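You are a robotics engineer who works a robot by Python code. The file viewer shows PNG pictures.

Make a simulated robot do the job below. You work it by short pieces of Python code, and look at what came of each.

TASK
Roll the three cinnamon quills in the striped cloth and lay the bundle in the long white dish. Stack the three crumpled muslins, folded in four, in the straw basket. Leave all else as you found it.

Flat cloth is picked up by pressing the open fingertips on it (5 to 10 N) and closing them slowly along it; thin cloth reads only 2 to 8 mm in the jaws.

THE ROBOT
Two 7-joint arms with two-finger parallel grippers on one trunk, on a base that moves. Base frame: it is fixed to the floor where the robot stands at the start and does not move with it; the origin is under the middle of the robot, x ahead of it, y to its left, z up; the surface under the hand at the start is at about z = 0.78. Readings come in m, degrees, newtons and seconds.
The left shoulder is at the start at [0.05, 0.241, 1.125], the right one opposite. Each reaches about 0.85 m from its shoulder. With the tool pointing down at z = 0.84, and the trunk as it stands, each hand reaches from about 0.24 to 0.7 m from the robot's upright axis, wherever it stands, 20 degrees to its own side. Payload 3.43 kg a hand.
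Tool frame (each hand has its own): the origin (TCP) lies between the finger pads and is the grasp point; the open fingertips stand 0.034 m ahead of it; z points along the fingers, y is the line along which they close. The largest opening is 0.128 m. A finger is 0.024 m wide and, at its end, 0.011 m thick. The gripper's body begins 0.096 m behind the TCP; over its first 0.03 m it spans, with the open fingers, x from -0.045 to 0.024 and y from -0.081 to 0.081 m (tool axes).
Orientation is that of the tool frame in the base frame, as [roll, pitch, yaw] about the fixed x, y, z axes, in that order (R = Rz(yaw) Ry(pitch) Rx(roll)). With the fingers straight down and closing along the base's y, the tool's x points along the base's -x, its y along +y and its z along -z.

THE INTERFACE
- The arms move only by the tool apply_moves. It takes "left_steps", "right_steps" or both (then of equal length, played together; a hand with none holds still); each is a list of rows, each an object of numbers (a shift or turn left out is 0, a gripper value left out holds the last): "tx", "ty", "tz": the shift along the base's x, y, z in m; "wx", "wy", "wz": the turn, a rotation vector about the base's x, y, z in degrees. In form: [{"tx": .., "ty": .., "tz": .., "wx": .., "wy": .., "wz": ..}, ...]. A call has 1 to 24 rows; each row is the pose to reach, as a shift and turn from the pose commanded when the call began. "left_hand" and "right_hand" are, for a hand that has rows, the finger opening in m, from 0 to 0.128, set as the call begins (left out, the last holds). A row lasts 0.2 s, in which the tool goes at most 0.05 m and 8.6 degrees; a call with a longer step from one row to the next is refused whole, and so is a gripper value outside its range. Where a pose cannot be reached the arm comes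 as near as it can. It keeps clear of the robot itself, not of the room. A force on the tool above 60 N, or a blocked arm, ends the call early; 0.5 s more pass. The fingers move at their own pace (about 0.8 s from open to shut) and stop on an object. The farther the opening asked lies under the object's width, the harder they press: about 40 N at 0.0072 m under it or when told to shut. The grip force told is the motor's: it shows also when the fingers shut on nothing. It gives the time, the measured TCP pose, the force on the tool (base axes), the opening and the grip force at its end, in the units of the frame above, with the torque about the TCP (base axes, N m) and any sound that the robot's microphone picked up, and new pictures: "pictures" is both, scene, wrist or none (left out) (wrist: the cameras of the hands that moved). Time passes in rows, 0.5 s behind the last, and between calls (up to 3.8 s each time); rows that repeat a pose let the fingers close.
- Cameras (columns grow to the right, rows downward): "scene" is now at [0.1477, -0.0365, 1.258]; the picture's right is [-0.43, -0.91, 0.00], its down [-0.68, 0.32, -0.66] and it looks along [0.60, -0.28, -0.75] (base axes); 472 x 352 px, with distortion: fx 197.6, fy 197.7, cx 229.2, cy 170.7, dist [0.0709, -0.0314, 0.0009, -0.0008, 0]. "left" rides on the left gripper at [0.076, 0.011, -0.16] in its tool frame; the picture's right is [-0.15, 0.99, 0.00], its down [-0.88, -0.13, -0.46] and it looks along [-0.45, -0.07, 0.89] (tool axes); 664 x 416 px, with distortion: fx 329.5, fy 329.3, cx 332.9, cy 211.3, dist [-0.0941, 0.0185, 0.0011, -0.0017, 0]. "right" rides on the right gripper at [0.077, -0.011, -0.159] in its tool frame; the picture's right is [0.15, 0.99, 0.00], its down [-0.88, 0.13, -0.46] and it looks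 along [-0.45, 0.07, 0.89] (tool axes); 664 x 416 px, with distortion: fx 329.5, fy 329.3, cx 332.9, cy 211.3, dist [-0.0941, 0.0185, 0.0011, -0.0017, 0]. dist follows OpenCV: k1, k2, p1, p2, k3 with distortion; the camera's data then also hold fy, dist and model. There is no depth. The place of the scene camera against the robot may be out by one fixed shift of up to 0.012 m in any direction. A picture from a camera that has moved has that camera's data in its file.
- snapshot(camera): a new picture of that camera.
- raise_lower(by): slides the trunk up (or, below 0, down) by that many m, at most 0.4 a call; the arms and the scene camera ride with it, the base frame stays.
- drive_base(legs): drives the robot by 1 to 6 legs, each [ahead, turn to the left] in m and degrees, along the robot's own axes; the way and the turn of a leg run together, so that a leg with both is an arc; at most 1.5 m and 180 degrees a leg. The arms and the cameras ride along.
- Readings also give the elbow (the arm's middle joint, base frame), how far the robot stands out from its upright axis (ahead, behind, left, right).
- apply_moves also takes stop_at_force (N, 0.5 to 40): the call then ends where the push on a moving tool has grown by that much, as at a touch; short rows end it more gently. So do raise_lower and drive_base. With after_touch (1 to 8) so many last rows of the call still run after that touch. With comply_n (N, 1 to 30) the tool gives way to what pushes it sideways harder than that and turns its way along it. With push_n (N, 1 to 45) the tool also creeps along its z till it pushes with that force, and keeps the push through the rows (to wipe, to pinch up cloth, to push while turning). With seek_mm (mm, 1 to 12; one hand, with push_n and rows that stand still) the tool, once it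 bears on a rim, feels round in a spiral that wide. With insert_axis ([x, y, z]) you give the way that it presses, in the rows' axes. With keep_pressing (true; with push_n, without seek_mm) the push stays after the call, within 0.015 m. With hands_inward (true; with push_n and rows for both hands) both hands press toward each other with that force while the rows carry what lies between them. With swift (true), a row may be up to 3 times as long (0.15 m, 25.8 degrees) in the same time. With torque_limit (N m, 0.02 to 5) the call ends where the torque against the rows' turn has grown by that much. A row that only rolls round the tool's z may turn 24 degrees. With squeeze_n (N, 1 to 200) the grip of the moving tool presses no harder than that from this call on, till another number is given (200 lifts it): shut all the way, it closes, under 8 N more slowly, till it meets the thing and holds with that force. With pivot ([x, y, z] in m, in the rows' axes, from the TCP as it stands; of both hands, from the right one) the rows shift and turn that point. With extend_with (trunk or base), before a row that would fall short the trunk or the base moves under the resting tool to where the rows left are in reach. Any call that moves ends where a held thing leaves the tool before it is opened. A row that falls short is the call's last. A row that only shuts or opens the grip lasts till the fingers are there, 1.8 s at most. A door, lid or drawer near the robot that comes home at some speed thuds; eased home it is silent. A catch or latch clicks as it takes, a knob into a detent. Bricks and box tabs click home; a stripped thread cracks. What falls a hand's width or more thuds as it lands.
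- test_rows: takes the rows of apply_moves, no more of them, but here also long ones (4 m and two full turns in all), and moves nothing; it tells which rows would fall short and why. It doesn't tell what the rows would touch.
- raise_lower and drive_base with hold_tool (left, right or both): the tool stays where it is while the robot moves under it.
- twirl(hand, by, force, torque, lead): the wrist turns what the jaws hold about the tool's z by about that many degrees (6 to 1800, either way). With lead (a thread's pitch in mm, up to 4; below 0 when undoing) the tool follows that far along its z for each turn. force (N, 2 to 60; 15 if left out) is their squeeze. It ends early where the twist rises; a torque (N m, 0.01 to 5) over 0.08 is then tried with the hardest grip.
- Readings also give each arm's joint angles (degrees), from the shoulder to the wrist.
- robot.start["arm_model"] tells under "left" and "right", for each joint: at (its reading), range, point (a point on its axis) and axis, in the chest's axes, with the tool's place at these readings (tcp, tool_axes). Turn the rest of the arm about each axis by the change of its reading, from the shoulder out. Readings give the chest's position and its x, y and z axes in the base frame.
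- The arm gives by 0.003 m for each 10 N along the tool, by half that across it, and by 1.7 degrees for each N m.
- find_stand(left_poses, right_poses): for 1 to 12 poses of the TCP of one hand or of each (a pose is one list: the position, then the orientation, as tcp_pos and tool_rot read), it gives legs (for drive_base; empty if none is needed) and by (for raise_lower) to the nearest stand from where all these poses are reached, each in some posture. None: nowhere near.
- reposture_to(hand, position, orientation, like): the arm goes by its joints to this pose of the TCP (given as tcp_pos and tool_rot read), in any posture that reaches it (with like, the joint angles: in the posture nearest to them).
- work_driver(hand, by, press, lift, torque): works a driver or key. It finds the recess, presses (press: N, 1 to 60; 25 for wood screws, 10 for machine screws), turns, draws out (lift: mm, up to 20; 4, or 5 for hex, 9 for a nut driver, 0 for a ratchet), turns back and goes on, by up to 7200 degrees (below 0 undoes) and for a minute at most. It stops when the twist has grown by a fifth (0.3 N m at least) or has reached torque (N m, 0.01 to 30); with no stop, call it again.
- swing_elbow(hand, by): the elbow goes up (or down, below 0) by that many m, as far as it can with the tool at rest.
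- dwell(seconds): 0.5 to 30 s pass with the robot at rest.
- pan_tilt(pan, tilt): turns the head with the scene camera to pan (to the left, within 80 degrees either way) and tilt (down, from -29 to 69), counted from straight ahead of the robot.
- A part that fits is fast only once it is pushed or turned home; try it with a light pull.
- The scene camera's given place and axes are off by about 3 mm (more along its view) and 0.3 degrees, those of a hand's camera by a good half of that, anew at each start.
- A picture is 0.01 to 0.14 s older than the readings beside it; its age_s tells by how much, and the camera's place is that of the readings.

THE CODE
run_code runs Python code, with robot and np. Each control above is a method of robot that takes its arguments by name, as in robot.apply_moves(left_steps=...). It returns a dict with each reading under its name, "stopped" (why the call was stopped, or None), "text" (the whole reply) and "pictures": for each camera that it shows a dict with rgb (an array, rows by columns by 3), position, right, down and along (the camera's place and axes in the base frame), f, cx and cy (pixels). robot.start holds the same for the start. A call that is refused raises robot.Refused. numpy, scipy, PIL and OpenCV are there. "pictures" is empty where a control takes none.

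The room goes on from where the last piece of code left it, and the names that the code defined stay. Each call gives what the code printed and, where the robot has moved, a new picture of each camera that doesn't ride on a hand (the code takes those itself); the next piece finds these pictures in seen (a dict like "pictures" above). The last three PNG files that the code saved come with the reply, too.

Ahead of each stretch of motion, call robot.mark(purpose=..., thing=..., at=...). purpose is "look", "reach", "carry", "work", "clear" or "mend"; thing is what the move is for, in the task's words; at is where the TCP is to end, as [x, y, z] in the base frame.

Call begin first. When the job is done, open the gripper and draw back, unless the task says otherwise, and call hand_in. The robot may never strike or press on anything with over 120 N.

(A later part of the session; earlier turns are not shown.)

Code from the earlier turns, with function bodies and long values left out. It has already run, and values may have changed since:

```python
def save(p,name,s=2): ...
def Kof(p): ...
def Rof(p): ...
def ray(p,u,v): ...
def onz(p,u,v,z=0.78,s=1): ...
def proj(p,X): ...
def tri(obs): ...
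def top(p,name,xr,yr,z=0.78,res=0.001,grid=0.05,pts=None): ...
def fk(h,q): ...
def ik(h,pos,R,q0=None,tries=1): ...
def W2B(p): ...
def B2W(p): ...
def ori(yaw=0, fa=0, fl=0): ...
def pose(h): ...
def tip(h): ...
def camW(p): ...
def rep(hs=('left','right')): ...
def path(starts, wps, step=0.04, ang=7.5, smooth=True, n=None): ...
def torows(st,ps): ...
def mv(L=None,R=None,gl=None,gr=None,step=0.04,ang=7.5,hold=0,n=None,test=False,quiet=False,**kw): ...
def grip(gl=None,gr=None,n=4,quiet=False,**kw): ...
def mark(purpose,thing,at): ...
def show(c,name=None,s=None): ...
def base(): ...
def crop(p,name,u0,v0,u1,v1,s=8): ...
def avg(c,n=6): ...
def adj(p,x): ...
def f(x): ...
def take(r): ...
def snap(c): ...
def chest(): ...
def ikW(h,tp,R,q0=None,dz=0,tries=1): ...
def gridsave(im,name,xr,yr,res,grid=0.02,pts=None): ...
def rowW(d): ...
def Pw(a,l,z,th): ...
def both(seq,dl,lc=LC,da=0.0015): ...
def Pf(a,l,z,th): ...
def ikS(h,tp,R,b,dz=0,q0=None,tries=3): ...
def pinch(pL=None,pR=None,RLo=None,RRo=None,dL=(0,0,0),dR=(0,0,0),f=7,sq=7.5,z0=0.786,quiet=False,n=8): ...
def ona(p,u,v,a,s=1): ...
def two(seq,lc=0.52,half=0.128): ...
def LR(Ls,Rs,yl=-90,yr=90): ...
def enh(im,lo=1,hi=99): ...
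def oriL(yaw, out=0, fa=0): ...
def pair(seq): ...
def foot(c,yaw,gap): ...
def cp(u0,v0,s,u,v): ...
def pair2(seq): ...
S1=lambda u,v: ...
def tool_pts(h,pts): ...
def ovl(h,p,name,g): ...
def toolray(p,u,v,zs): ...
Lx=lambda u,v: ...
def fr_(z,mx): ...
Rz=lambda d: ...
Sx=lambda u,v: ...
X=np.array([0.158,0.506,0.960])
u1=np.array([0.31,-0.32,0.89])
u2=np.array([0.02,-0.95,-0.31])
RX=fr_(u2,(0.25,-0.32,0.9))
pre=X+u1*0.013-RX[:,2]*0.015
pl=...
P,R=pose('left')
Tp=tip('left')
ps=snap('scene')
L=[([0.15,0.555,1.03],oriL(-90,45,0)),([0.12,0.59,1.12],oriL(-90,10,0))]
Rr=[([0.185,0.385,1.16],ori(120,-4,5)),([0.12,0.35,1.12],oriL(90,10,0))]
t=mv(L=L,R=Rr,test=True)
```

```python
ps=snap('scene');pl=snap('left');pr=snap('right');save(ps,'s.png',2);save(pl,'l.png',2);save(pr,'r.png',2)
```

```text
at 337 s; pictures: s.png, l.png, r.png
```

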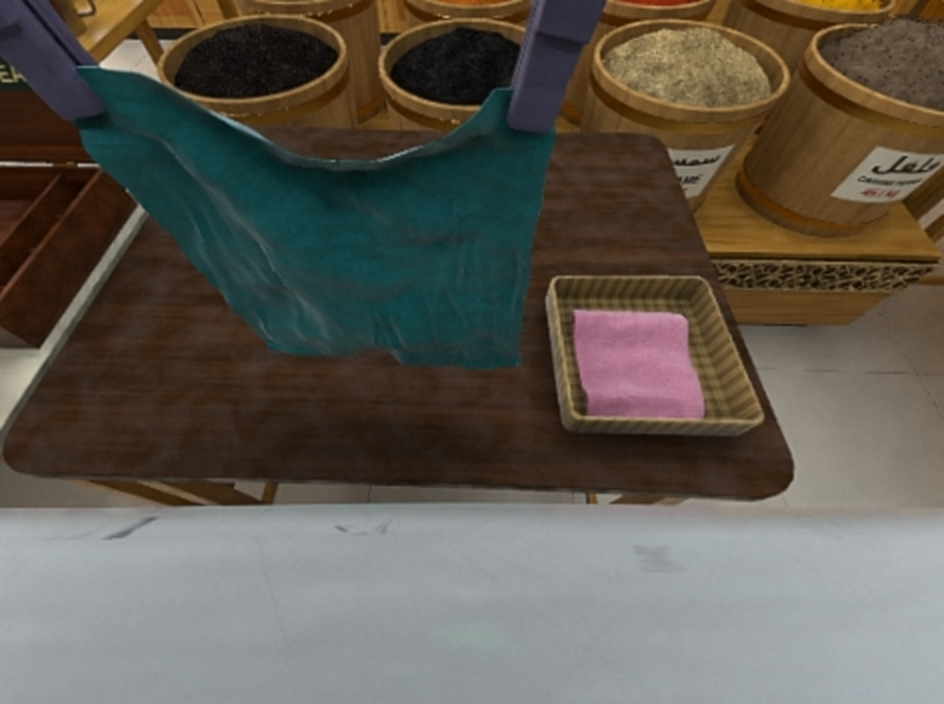

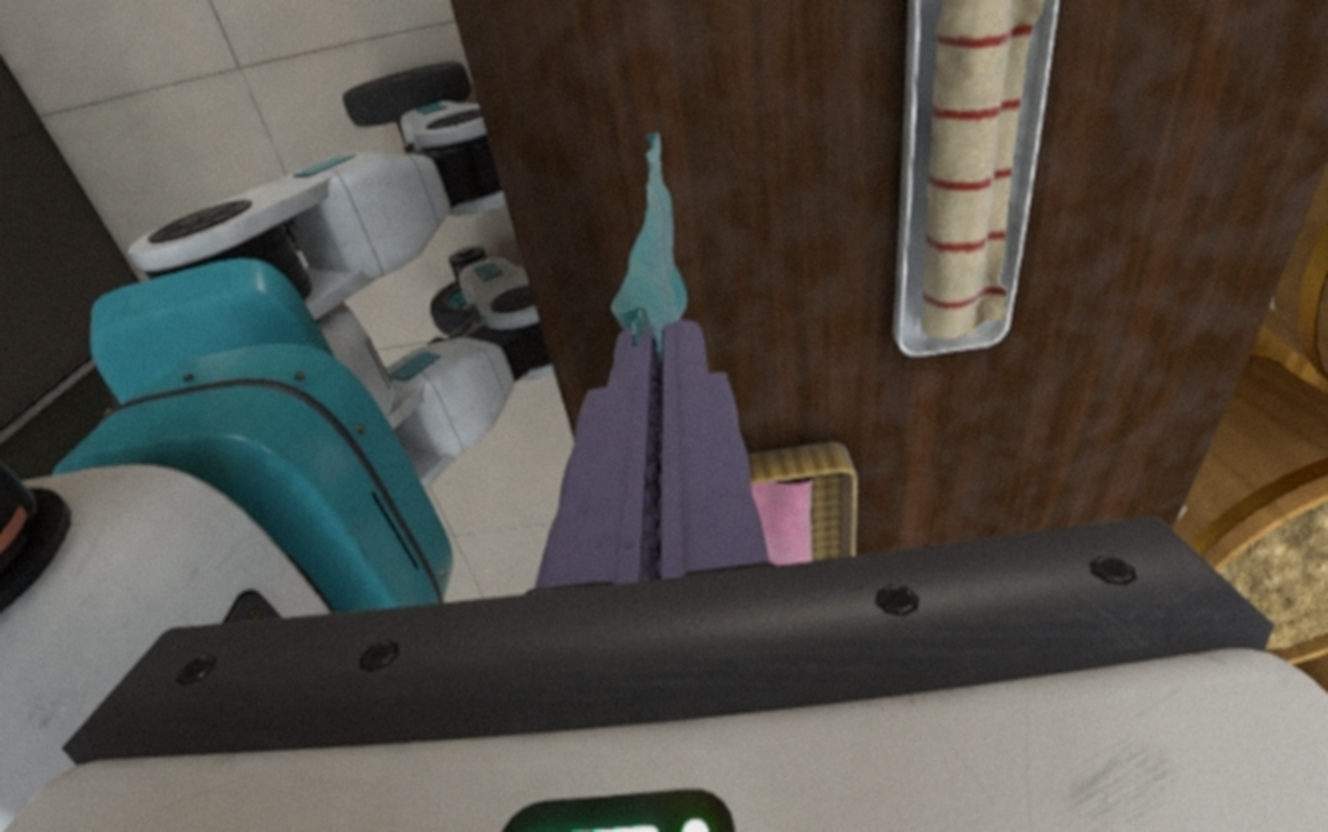

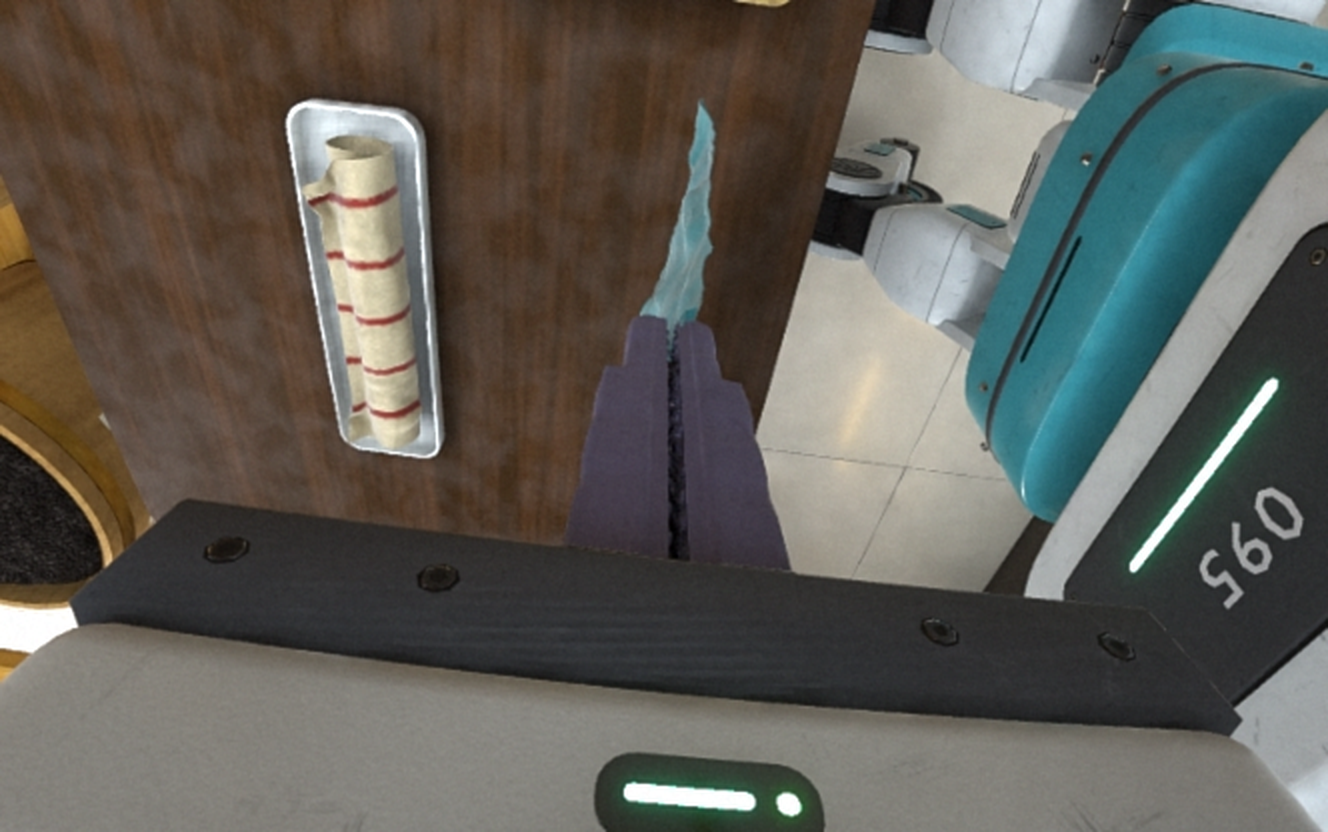

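```python
print('W',tri([(ps,270,348,2),(pl,655,132,2)]));print('Z',tri([(ps,521,365,2),(pr,702,100,2)]))
pts=np.array([ona(ps,u,v,0.12,2) for u,v in[(80,66),(150,78),(220,112),(280,148),(340,163),(400,152),(450,130),(490,92),(512,88)]]);print(pts.round(3),np.linalg.norm(np.diff(pts,axis=0),axis=1).sum())
```

```text
W (array([0.12180504, 0.60102975, 0.85939991]), [np.float64(0.00014098290265709748), np.float64(0.0001409829026570457)])
Z (array([0.10817011, 0.31848925, 0.85841847]), [np.float64(0.000447352976597185), np.float64(0.00044735297659720304)])
[[0.12  0.58  1.144]
 [0.12  0.547 1.138]
 [0.12  0.52  1.122]
 [0.12  0.495 1.102]
 [0.12  0.462 1.094]
 [0.12  0.424 1.102]
 [0.12  0.394 1.116]
 [0.12  0.372 1.136]
 [0.12  0.361 1.138]] 0.24390542052309583
at 337 s; pictures: none, as the robot has not moved
```

```python
def sheet(seq):
    # (a,lc,z,half,out,fa)
    return pair([(a,l,z,90,h,o,f) for a,l,z,h,o,f in seq])
seq=[(0.085,0.465,1.06,0.127,4,0),(0.11,0.465,1.035,0.127,4,-4),(0.155,0.465,1.005,0.127,4,-8),(0.21,0.465,0.966,0.127,4,-8),(0.255,0.465,0.935,0.127,4,-4)]
L,R=sheet(seq)
L2,R2=sheet([(0.27,0.465,0.925,0.127,4,0),(0.21,0.465,0.86,0.127,4,15),(0.15,0.465,0.795,0.127,4,30)])
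t=mv(L=L+L2,R=R+R2,test=True)
for fa in(35,45):
    L3,R3=sheet([(0.15,0.465,0.795,0.127,4,fa),(0.115,0.465,0.79,0.127,4,fa)]);mv(L=L+L2[:2]+L3,R=R+R2[:2]+R3,test=True)
```

```text
13 rows every row is in reach
15 rows left hand would fall short: row 14, 15 (row 14: joint 4 at its end (1 is at the shoulder); short by 0.018 m and 2.0 degrees; the last pose is in reach with the trunk moved by 0.05 m; with extend_with the robot looks for a place from which the rows are in reach)
16 rows left hand would fall short: row 14, 15, 16 (row 14: joint 4 at its end (1 is at the shoulder); short by 0.009 m and 3.0 degrees; the last pose is in reach with the trunk moved by 0.05 m; with extend_with the robot looks for a place from which the rows are in reach)
right hand would fall short: row 16 (row 16: the arm would meet the robot's body; short by 0.007 m and 0.0 degrees; no clear posture reaches the last pose from here; it does with the base -0.1 m ahead and 0.0 to the left; it does with the tool turned by [12.0, 6.0, -7.0] degrees about the base axes; with extend_with the robot looks for a place from which the rows are in reach)
at 337 s; pictures: scene
```

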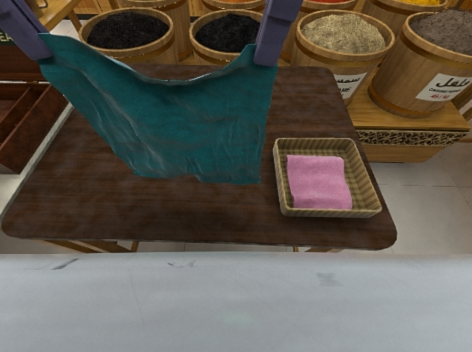

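```python
mark('work','teal muslin: lay it flat',[0.255,0.592,0.935])
mv(L=L,R=R,step=0.022)
ps=avg('scene',2);pl=snap('left');pr=snap('right');save(ps,'s.png',2);save(pl,'l.png',2);save(pr,'r.png',2)
```

```text
t 340.1 stopped: None
left tcp [0.2568 0.5947 0.9681] tip [0.2544 0.5922 0.9343] z [-0.07 -0.07 -0.99] y [ 1.   -0.   -0.07] F [ 0.7  2.6 -1.1] gap 0.0018 gf 18.8 q [101.1, 38.9, -93.3, 84.0, 104.0, -94.5, -46.3]
right tcp [0.2572 0.335  0.9691] tip [0.255  0.3374 0.9353] z [-0.07  0.07 -1.  ] y [-1.    0.01  0.07] F [-1.8 -1.  -0.3] gap 0.0018 gf 23.8 q [112.8, 15.8, -111.0, 77.5, 120.3, -80.3, -32.8]
  > left joints allow a turn about the tool's z of: [120.0, -220.0]
  > right joints allow a turn about the tool's z of: [220.0, -140.0]
at 340 s; pictures: scene, s.png, l.png, r.png
```

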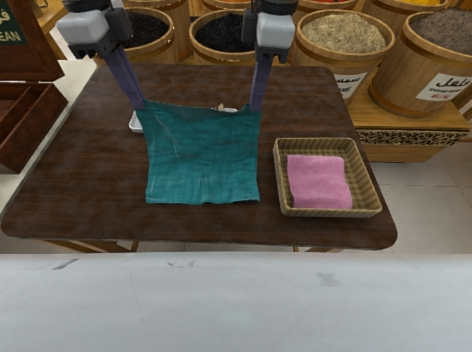

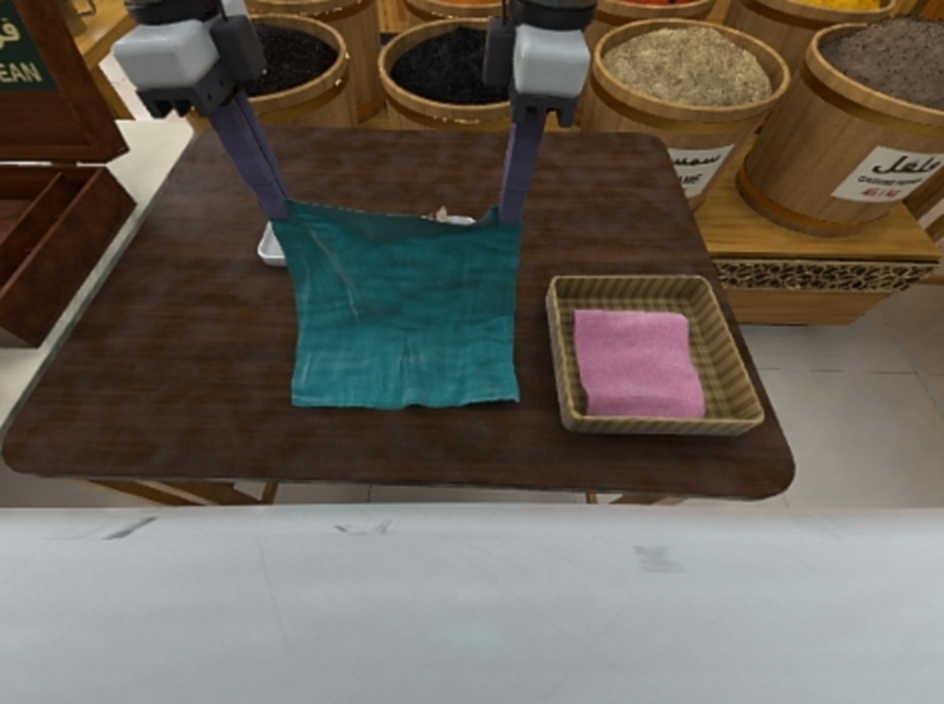

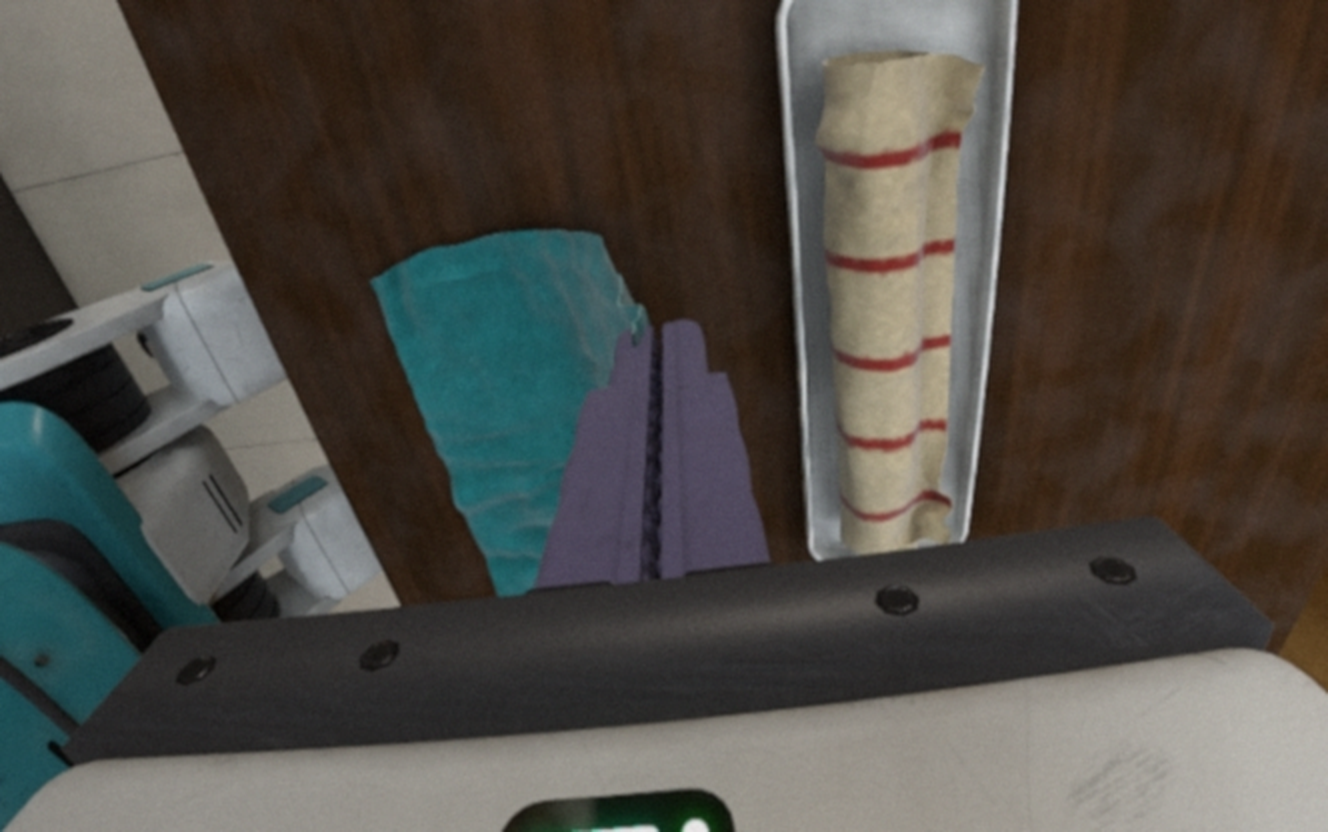

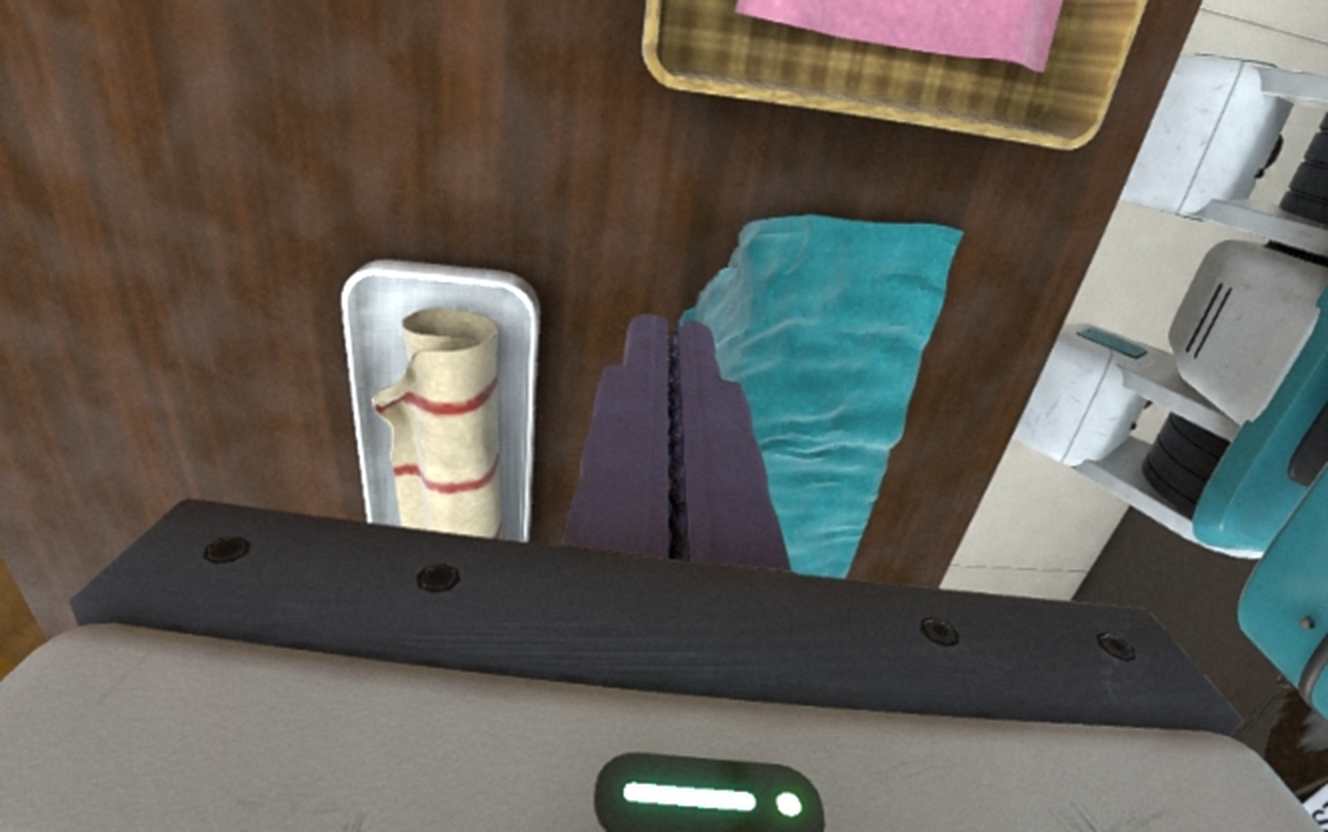

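```python
print('W',onz(pl,372,281,0.782,2),tri([(pl,372,281,2),(ps,292,405,2)]));print('Z',onz(pr,963,232,0.783,2),tri([(pr,963,232,2),(ps,520,401,2)]))
print([onz(pl,u,v,0.782,2).round(3) for u,v in[(440,246),(520,230),(420,410),(497,595)]])
print([onz(pr,u,v,0.782,2).round(3) for u,v in[(880,222),(810,215),(925,350),(846,577)]])
```

```text
W [0.07706836 0.58812022 0.782     ] (array([0.08183201, 0.59049939, 0.79016494]), [np.float64(0.00012992641164986002), np.float64(0.00012992641164991193)])
Z [0.08631534 0.31410344 0.783     ] (array([0.09248454, 0.31225338, 0.79369068]), [np.float64(0.00027892867473978315), np.float64(0.000278928674739679)])
[array([0.123, 0.602, 0.782]), array([0.169, 0.604, 0.782]), array([0.076, 0.503, 0.782]), array([0.078, 0.34 , 0.782])]
[array([0.134, 0.316, 0.782]), array([0.172, 0.318, 0.782]), array([0.083, 0.385, 0.782]), array([0.079, 0.569, 0.782])]
at 340 s; pictures: none, as the robot has not moved
```

```python
def sheet2(seq):
    # (a,z,fa,lL,lR,daR)
    return [([a,lL,z],oriL(-90,4,fa)) for a,z,fa,lL,lR,d in seq],[([a+d,lR,z],oriL(90,4,fa)) for a,z,fa,lL,lR,d in seq]
for fa in(10,15,20,25):
    F=[(0.222,0.926,0,0.591,0.336,0.004),(0.175,0.87,fa*0.5,0.590,0.337,0.004),(0.125,0.815,fa,0.589,0.339,0.005),(0.103,0.79,fa,0.588,0.340,0.005),(0.07,0.786,fa,0.588,0.340,0.005)]
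    L,R=sheet2(F);print(fa,end=' ');mv(L=L,R=R,test=True)
mv(L=[([0.12,0.45,0.87],oriL(-45,4)),([0.095,0.34,0.83],oriL(0,5)),([0.095,0.34,0.783],oriL(0,5))],R=[([0.2,0.33,0.87],oriL(135,4)),([0.207,0.34,0.83],oriL(180,3)),([0.207,0.34,0.783],oriL(180,3))],test=True)
```

```text
10 8 rows every row is in reach
15 8 rows left hand would fall short: row 8 (row 8: joint 4 at its end (1 is at the shoulder); short by 0.009 m and 0.0 degrees; the last pose is in reach with the trunk moved by 0.05 m; with extend_with the robot looks for a place from which the rows are in reach)
20 8 rows left hand would fall short: row 7, 8 (row 7: joint 4 at its end (1 is at the shoulder); short by 0.019 m and 0.0 degrees; the last pose is in reach with the trunk moved by 0.05 m; with extend_with the robot looks for a place from which the rows are in reach)
25 8 rows left hand would fall short: row 6, 7, 8 (row 6: joint 4 at its end (1 is at the shoulder); short by 0.011 m and 1.0 degrees; the last pose is in reach with the trunk moved by 0.1 m; with extend_with the robot looks for a place from which the rows are in reach)
15 rows every row is in reach
at 340 s; pictures: scene
```

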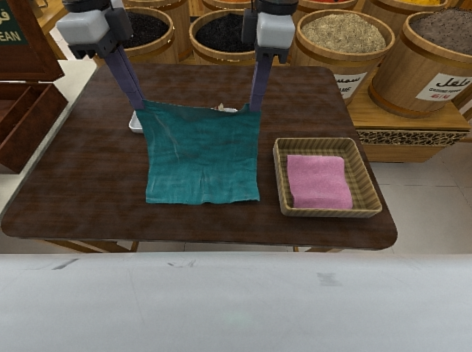

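```python
F=[(0.222,0.925,2,0.592,0.337,0.004),(0.178,0.872,8,0.591,0.339,0.004),(0.135,0.825,13,0.590,0.341,0.005),(0.110,0.798,14,0.590,0.342,0.005)]
L,R=sheet2(F)
mark('work','teal muslin: first fold',[0.11,0.59,0.798])
mv(L=L,R=R,step=0.02)
ps=avg('scene',2);pl=snap('left');pr=snap('right');crop(ps,'s.png',110,120,300,240,6);save(pl,'l.png',2);save(pr,'r.png',2)
```

```text
t 343.2 stopped: None
left tcp [0.102  0.5922 0.8317] tip [0.1101 0.5898 0.7988] z [ 0.24 -0.07 -0.97] y [0.97 0.   0.24] F [1.1 1.4 0.4] gap 0.0018 gf 18.2 q [86.3, 62.9, -103.2, 137.9, 63.7, -72.9, -12.9]
right tcp [0.1059 0.3397 0.8312] tip [0.114  0.3422 0.7983] z [ 0.24  0.07 -0.97] y [-0.97 -0.   -0.24] F [-0.9 -0.1 -1. ] gap 0.0018 gf 23.8 q [114.6, 12.3, -127.2, 126.7, 74.4, -52.7, 28.0]
  > left joints allow a turn about the tool's z of: [170.0, -190.0]
  > right joints allow a turn about the tool's z of: [180.0, -210.0]
at 343 s; pictures: scene, s.png, l.png, r.png
```

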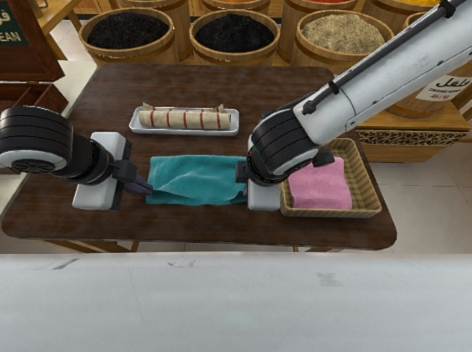

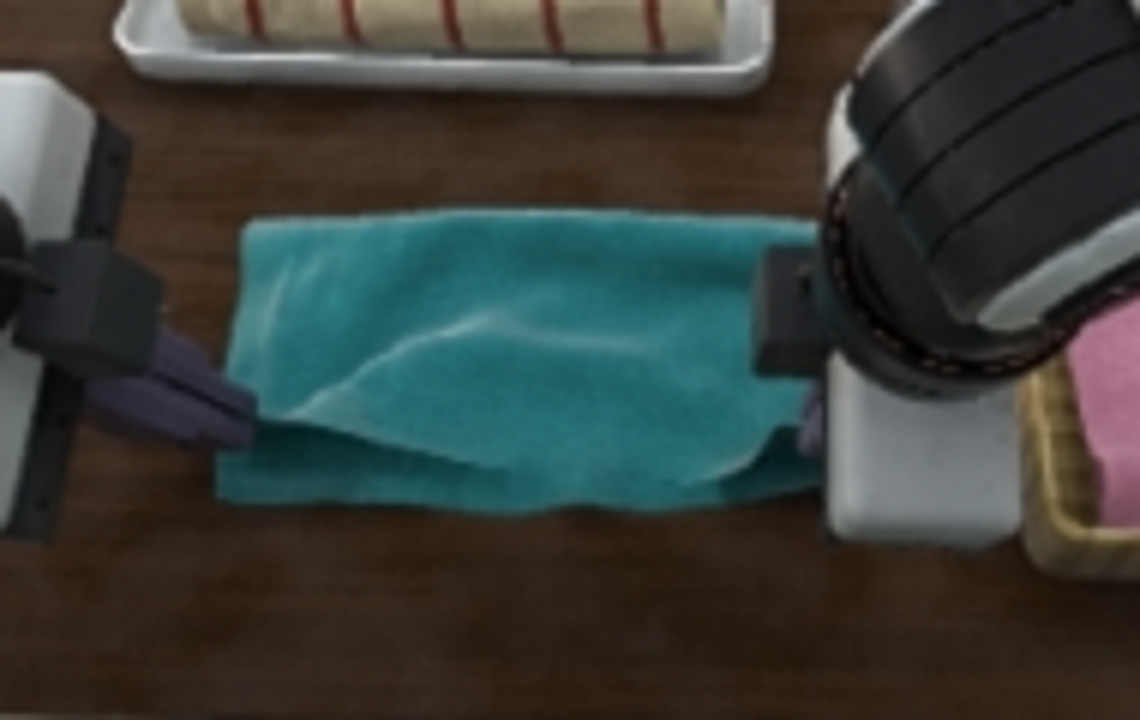

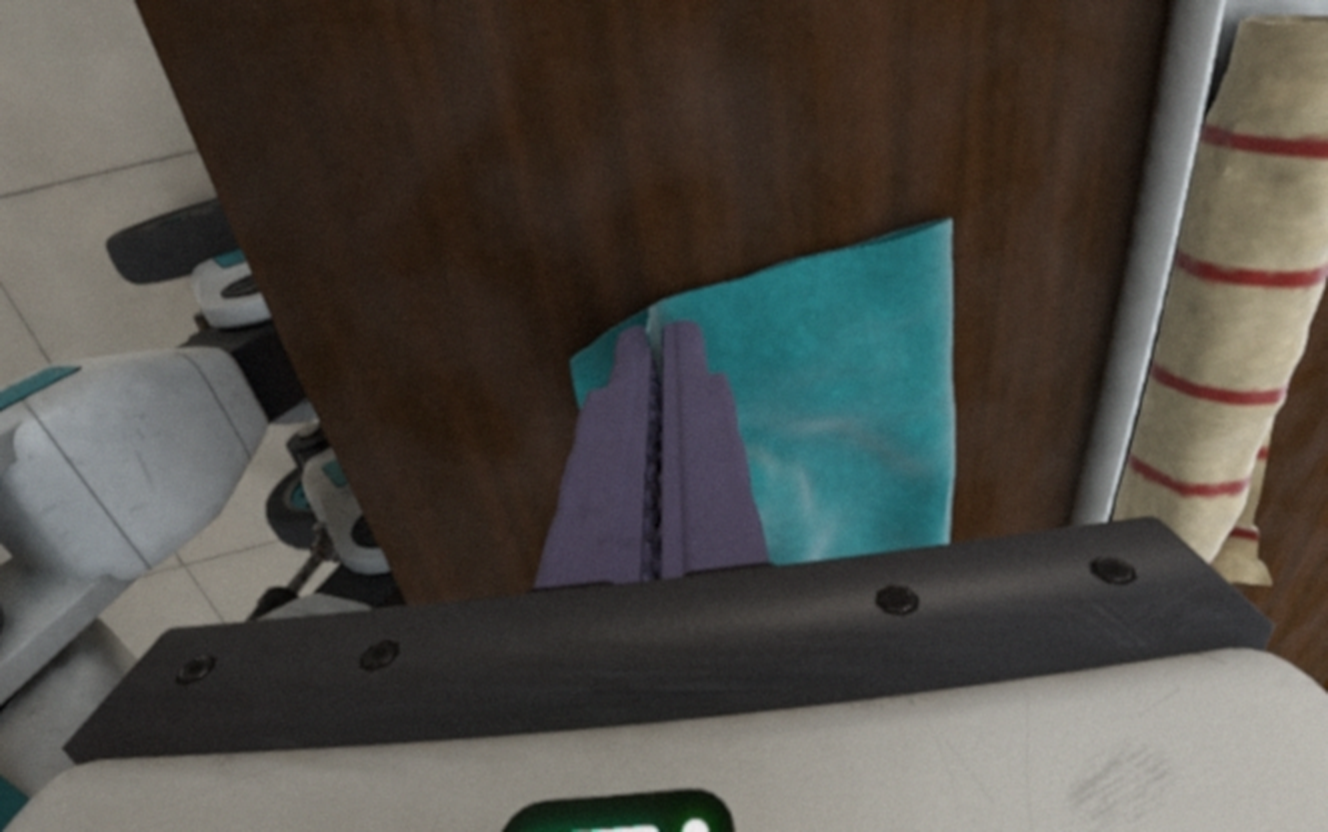

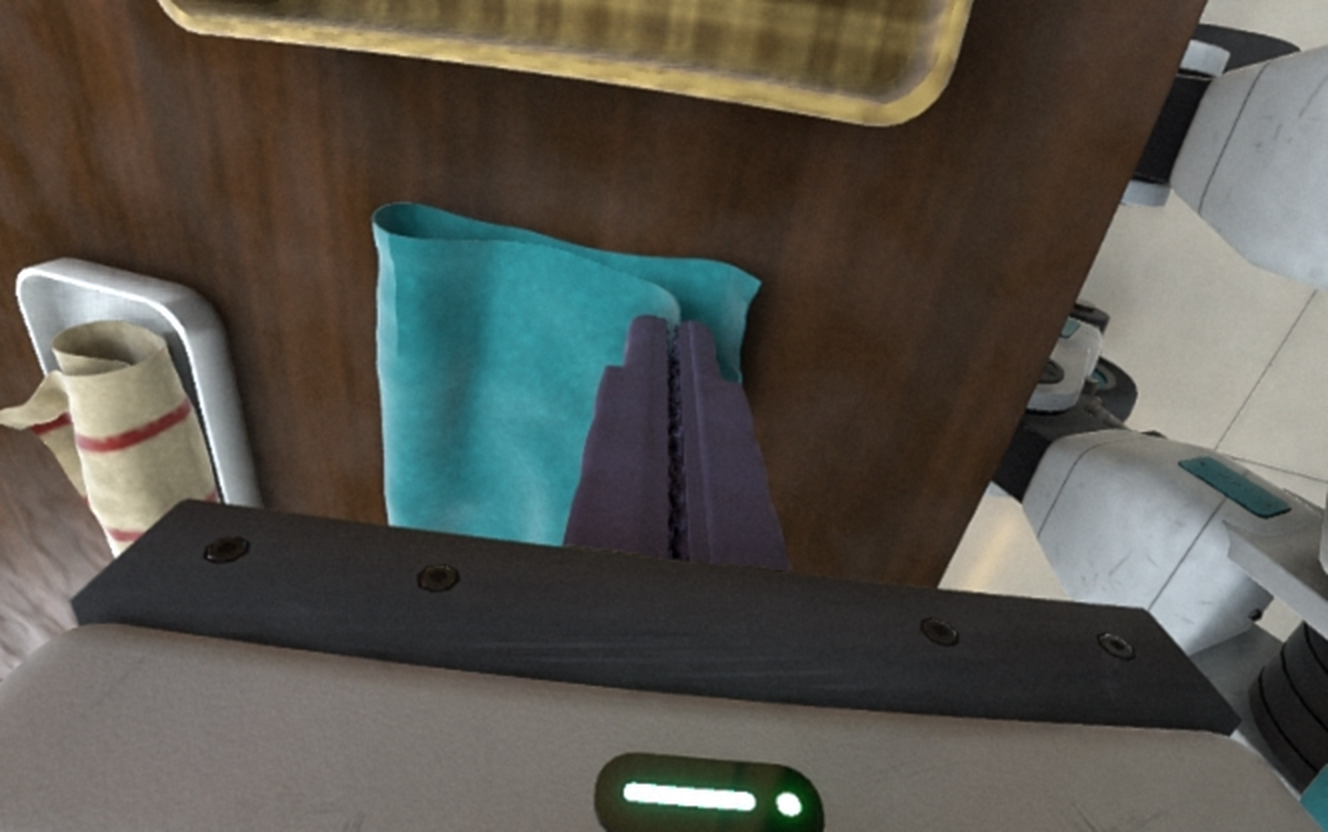

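```python
print('L fold',onz(pl,951,219,0.785,2),'W',onz(pl,570,362,0.785,2))
print('R fold',onz(pr,372,222,0.787,2),onz(pr,400,203,0.781,2),'Z',onz(pr,762,283,0.79,2),onz(pr,715,260,0.782,2),onz(pr,600,250,0.782,2),'top edge',onz(pr,560,246,0.786,2),onz(pr,670,292,0.793,2))
```

```text
L fold [0.2202162  0.61117571 0.785     ] W [0.08031605 0.59084956 0.785     ]
R fold [0.22475504 0.32179425 0.787     ] [0.2173987  0.31507778 0.781     ] Z [0.08982362 0.31236421 0.79      ] [0.10606422 0.31112006 0.782     ] [0.14344033 0.31616336 0.782     ] top edge [0.15563882 0.3164374  0.786     ] [0.11636893 0.32068775 0.793     ]
at 343 s; pictures: none, as the robot has not moved
```

```python
L,R=sheet2([(0.103,0.788,9,0.590,0.347,0.005)])
mv(L=L,R=R,step=0.012,quiet=True)
mark('clear','teal muslin: let the corners go',[0.07,0.59,0.83])
L,R=sheet2([(0.101,0.7875,8,0.590,0.347,0.005),(0.085,0.7865,5,0.590,0.347,0.005),(0.068,0.7865,4,0.590,0.347,0.005),(0.066,0.82,2,0.588,0.345,0.005)])
t=mv(L=L,R=R,test=True)
grip(gl=0.014,gr=0.014,n=1,quiet=True)
mv(L=L[1:],R=R[1:],step=0.012)
ps=avg('scene',2);pl=snap('left');pr=snap('right');crop(ps,'s.png',110,120,300,240,6);save(pl,'l.png',2);save(pr,'r.png',2)
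```

```text
2 rows every row is in reach
t 346.7 stopped: None
left tcp [0.0649 0.5908 0.8532] tip [0.066  0.5886 0.8193] z [ 0.03 -0.06 -1.  ] y [1.   0.   0.03] F [0.9 1.9 0.1] gap 0.0138 gf 0.0 q [91.6, 61.9, -101.4, 136.7, 82.6, -78.5, -16.5]
right tcp [0.0702 0.343  0.8537] tip [0.0715 0.3453 0.8198] z [ 0.04  0.07 -1.  ] y [-1.   -0.   -0.04] F [-0.8 -0.5 -1.8] gap 0.0138 gf 0.1 q [115.4, 15.7, -121.6, 125.1, 95.0, -53.8, 13.5]
  > left joints allow a turn about the tool's z of: [150.0, -190.0]
  > right joints allow a turn about the tool's z of: [160.0, -180.0]
at 347 s; pictures: scene, s.png, l.png, r.png
```

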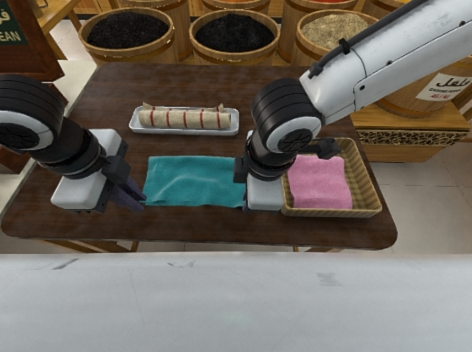

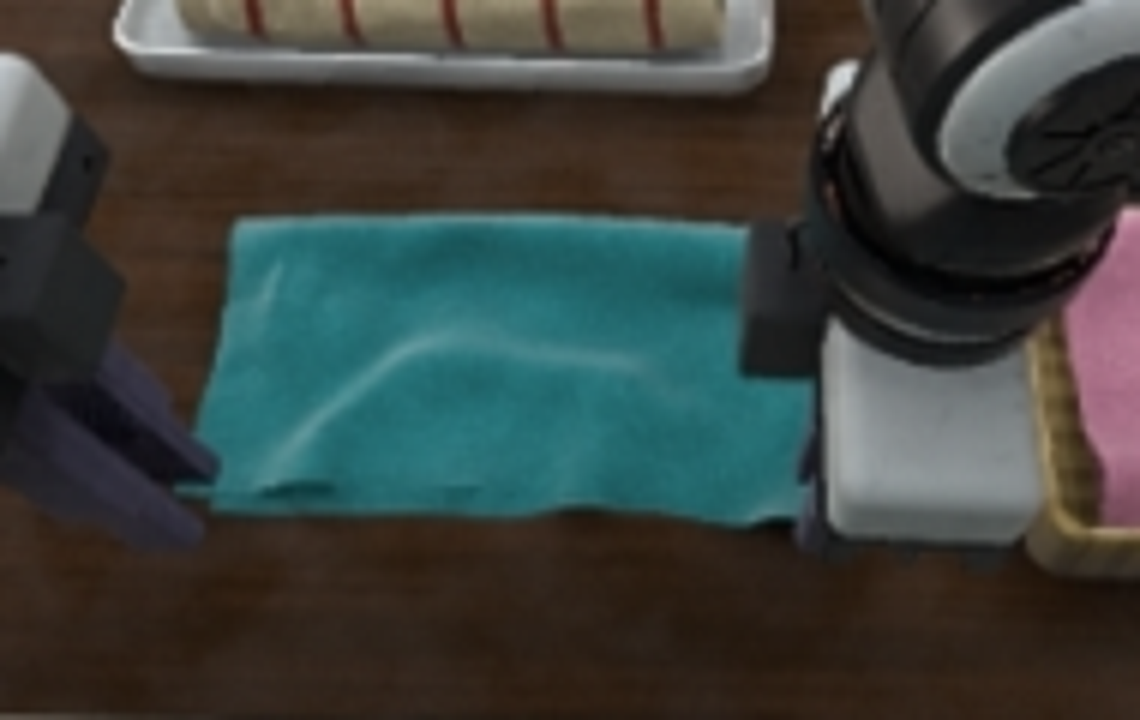

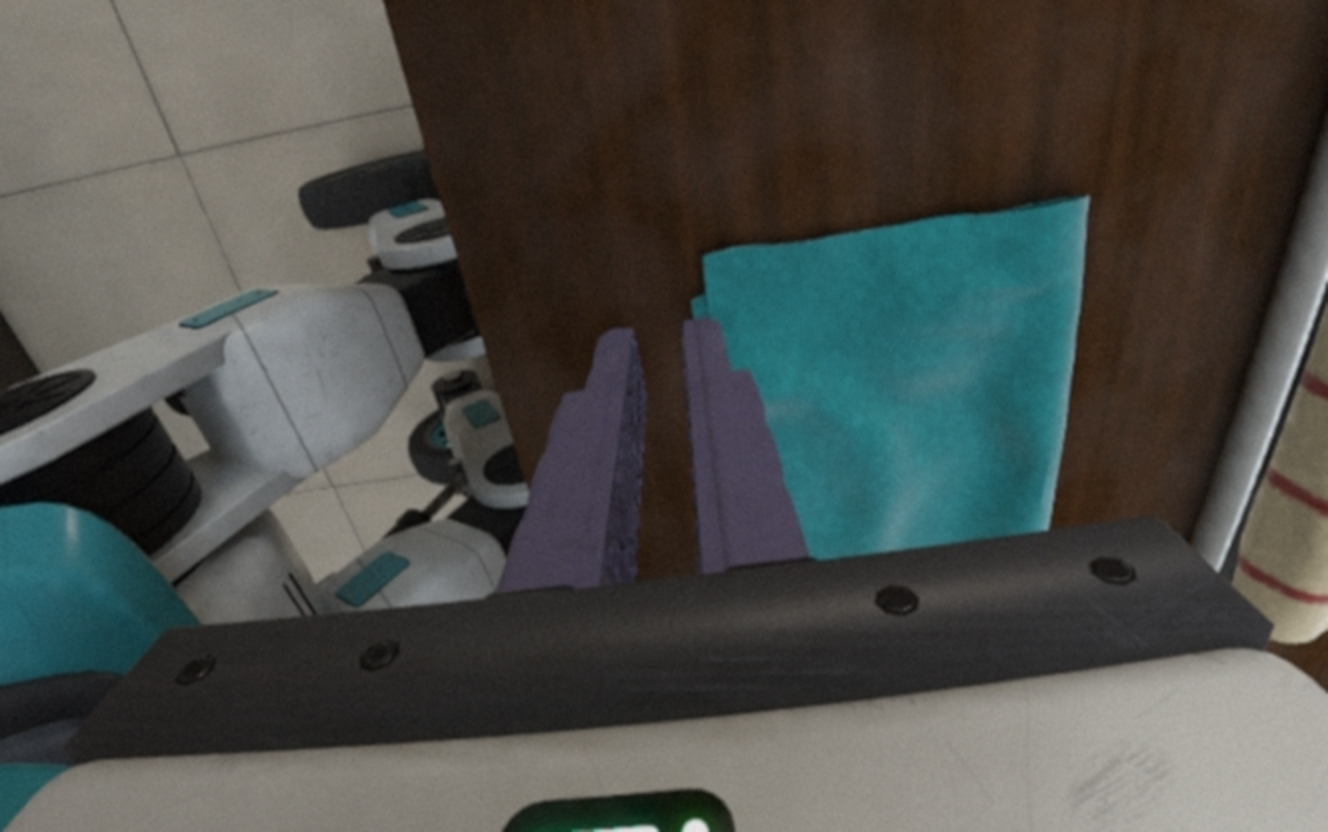

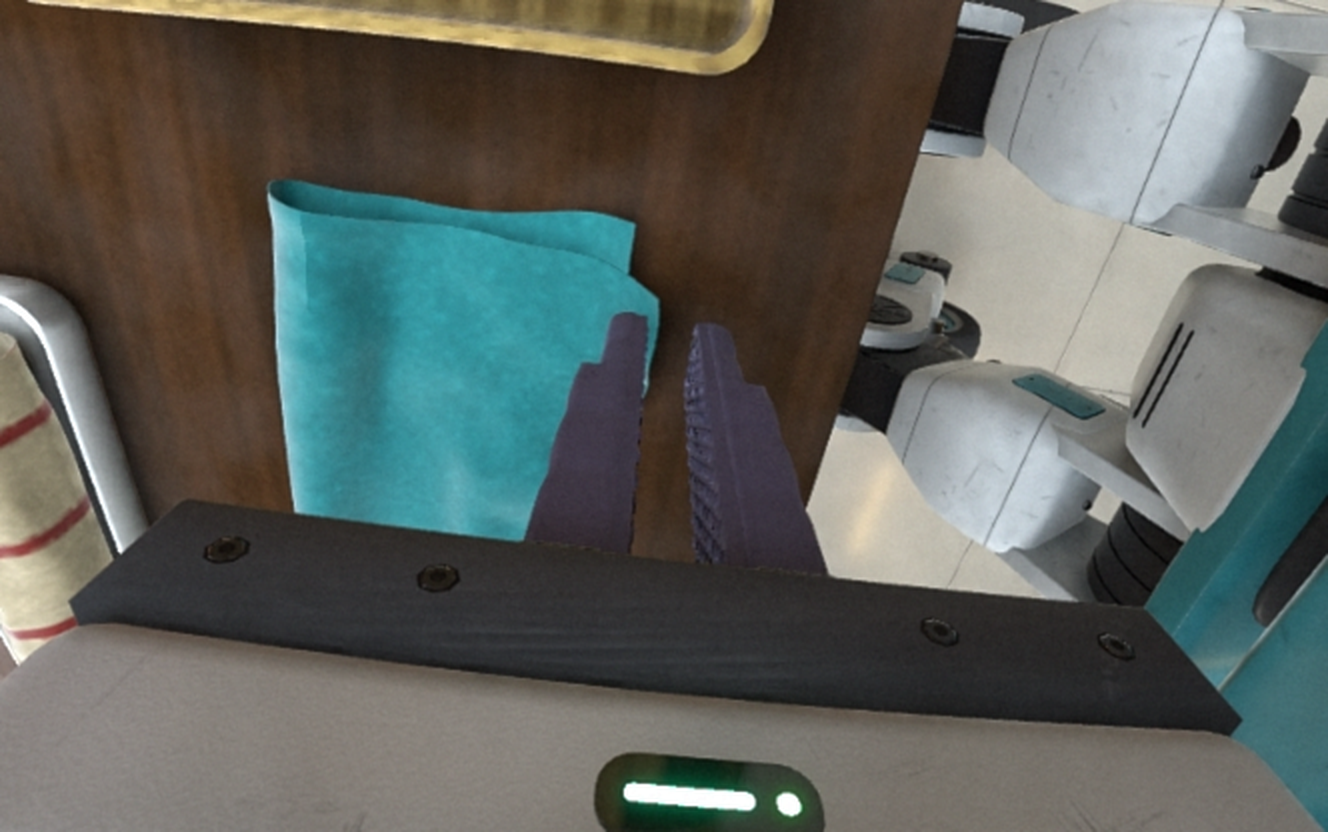

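```python
top(pr,'t.png',(0.05,0.25),(0.28,0.44),z=0.784,res=0.00025,grid=0.02)
for nm,u,v,z in[('Zb',636,224,0.788),('Zb2',595,211,0.783),('bottom edge',500,211,0.782),('Yt',659,300,0.788),('top edge',590,260,0.786),('top edge',500,236,0.785),('fold',270,190,0.786),('fold top',290,210,0.792),('fold far',293,510,0.786)]: print(nm,onz(pr,u,v,z,2).round(4))
```

```text
Zb [0.0871 0.3113 0.788 ]
Zb2 [0.1016 0.3104 0.783 ]
bottom edge [0.1341 0.3155 0.782 ]
Yt [0.0758 0.3363 0.788 ]
top edge [0.1013 0.3266 0.786 ]
top edge [0.133  0.3233 0.785 ]
fold [0.2136 0.3182 0.786 ]
fold top [0.2035 0.3224 0.792 ]
fold far [0.2247 0.461  0.786 ]
at 347 s; pictures: t.png
```

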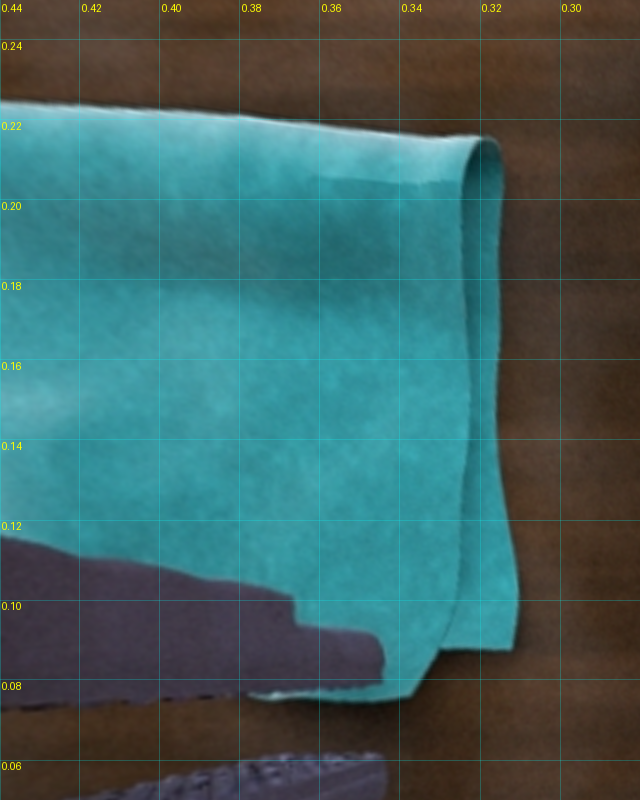

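```python
RLo=oriL(0,6);RRo=oriL(180,4)
cL=np.array([0.1025,0.339]);cR=np.array([0.2005,0.346])
L=[([0.075,0.54,0.845],oriL(-62,5)),([0.09,0.43,0.845],oriL(-20,6)),([cL[0],cL[1],0.80],RLo)]
R=[([0.135,0.33,0.845],oriL(125,4)),([0.195,0.335,0.84],oriL(168,4)),([cR[0],cR[1],0.80],RRo)]
t=mv(L=L+[([cL[0],cL[1],0.782],RLo),([cL[0],cL[1]+0.017,0.782],RLo)],R=R+[([cR[0],cR[1],0.782],RRo),([cR[0],cR[1]+0.017,0.782],RRo)],test=True)
if 'every row' in t['text']:
    mark('reach','teal muslin: right end of the strip',[cL[0],cL[1],0.783])
    mv(L=L,R=R,gl=0.034,gr=0.034,step=0.035)
    pl=avg('left',2);pr=avg('right',2)
    top(pl,'t.png',(0.05,0.25),(0.28,0.44),z=0.783,res=0.00025,grid=0.02,pts=foot(cL,0,0.034))
    top(pr,'t2.png',(0.05,0.25),(0.28,0.44),z=0.784,res=0.00025,grid=0.02,pts=foot(cR,0,0.034))
```

```text
15 rows every row is in reach
t 350.2 stopped: None
left tcp [0.0988 0.3385 0.8339] tip [0.1022 0.3388 0.8001] z [ 0.1   0.01 -0.99] y [-0.    1.    0.01] F [-0.5  1.8 -0.7] gap 0.0338 gf 0.0 q [87.2, 5.0, -98.8, 106.6, 79.0, -83.6, 101.2]
right tcp [0.2026 0.3458 0.8338] tip [0.2003 0.3458 0.7999] z [-0.07 -0.   -1.  ] y [ 0. -1.  0.] F [-0.1 -1.3  0.4] gap 0.0338 gf 0.0 q [99.9, 14.6, -113.9, 89.7, 104.3, -70.2, -108.3]
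  > left joints allow a turn about the tool's z of: [270.0, -70.0]
  > right joints allow a turn about the tool's z of: [300.0, -60.0]
at 350 s; pictures: scene, t.png, t2.png
```

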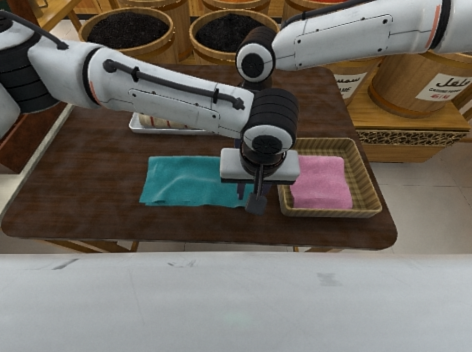

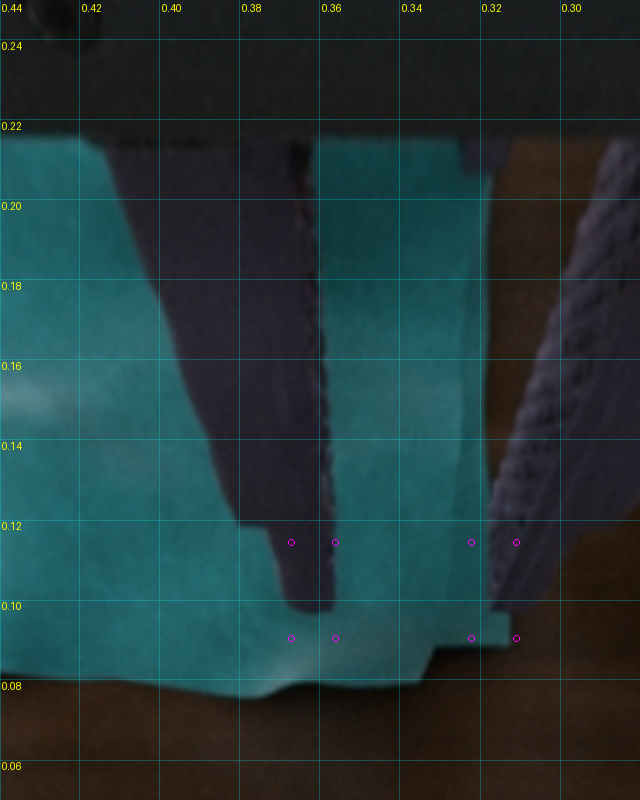

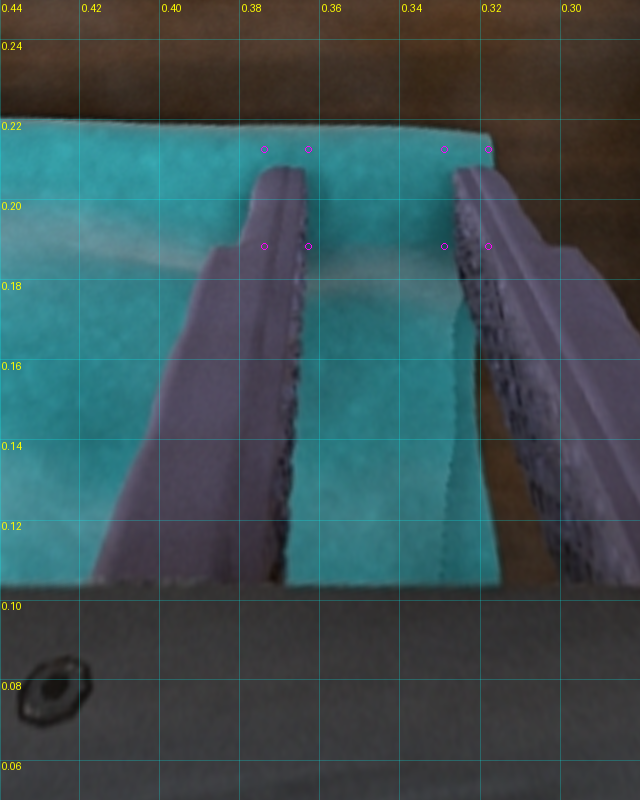

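```python
cL=np.array([0.103,0.341]);cR=np.array([0.2025,0.346])
pinch(pL=cL,pR=cR,RLo=RLo,RRo=RRo,dL=(0,0.013,0),dR=(0,0.012,0),f=7,sq=20,z0=0.787,n=9)
tl=tip('left');tr=tip('right')
mark('work','teal muslin: lift the folded strip',tl+[0,0.01,0.06])
mv(L=[(tl+[0,0.012,0.06],oriL(0,7))],R=[(tr+[0,0.012,0.06],oriL(180,5))],step=0.02)
pl=snap('left');pr=snap('right');save(pl,'l.png',2);save(pr,'r.png',2)
```

```text
left pressed at [0.1043 0.3408 0.7828] 7.4
right pressed at [0.202  0.3459 0.7826] 6.1
t 354.6 stopped: None
left tcp [0.1009 0.3534 0.817 ] tip [0.1045 0.3531 0.7832] z [ 0.11 -0.01 -0.99] y [ 0.    1.   -0.01] F [-0.  1.  9.] gap 0.0024 gf 20.6 q [85.4, 8.3, -100.4, 108.6, 76.0, -81.6, 100.2]
right tcp [0.2047 0.3584 0.8165] tip [0.2024 0.3583 0.7826] z [-0.07 -0.   -1.  ] y [-0. -1.  0.] F [1.  0.1 5.8] gap 0.0 gf 16.0 q [97.1, 12.0, -113.8, 86.4, 103.0, -69.7, -108.1]
  > left joints allow a turn about the tool's z of: [270.0, -90.0]
  > right joints allow a turn about the tool's z of: [300.0, -60.0]
t 356.2 stopped: None
left tcp [0.0998 0.3664 0.873 ] tip [0.1039 0.3665 0.8392] z [ 0.12  0.   -0.99] y [-0.  1.  0.] F [-0.   1.5 -0.3] gap 0.0022 gf 20.2 q [90.6, 10.8, -94.7, 112.8, 82.1, -86.9, 100.9]
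right tcp [0.2045 0.3692 0.8734] tip [0.2014 0.3694 0.8395] z [-0.09  0.   -1.  ] y [ 0.   -1.   -0.01] F [-0.6 -0.6 -1.4] gap 0.0 gf 16.2 q [101.8, 11.7, -109.5, 85.7, 108.6, -75.6, -109.7]
  > left joints allow a turn about the tool's z of: [270.0, -70.0]
  > right joints allow a turn about the tool's z of: [300.0, -60.0]
at 356 s; pictures: scene, l.png, r.png
```

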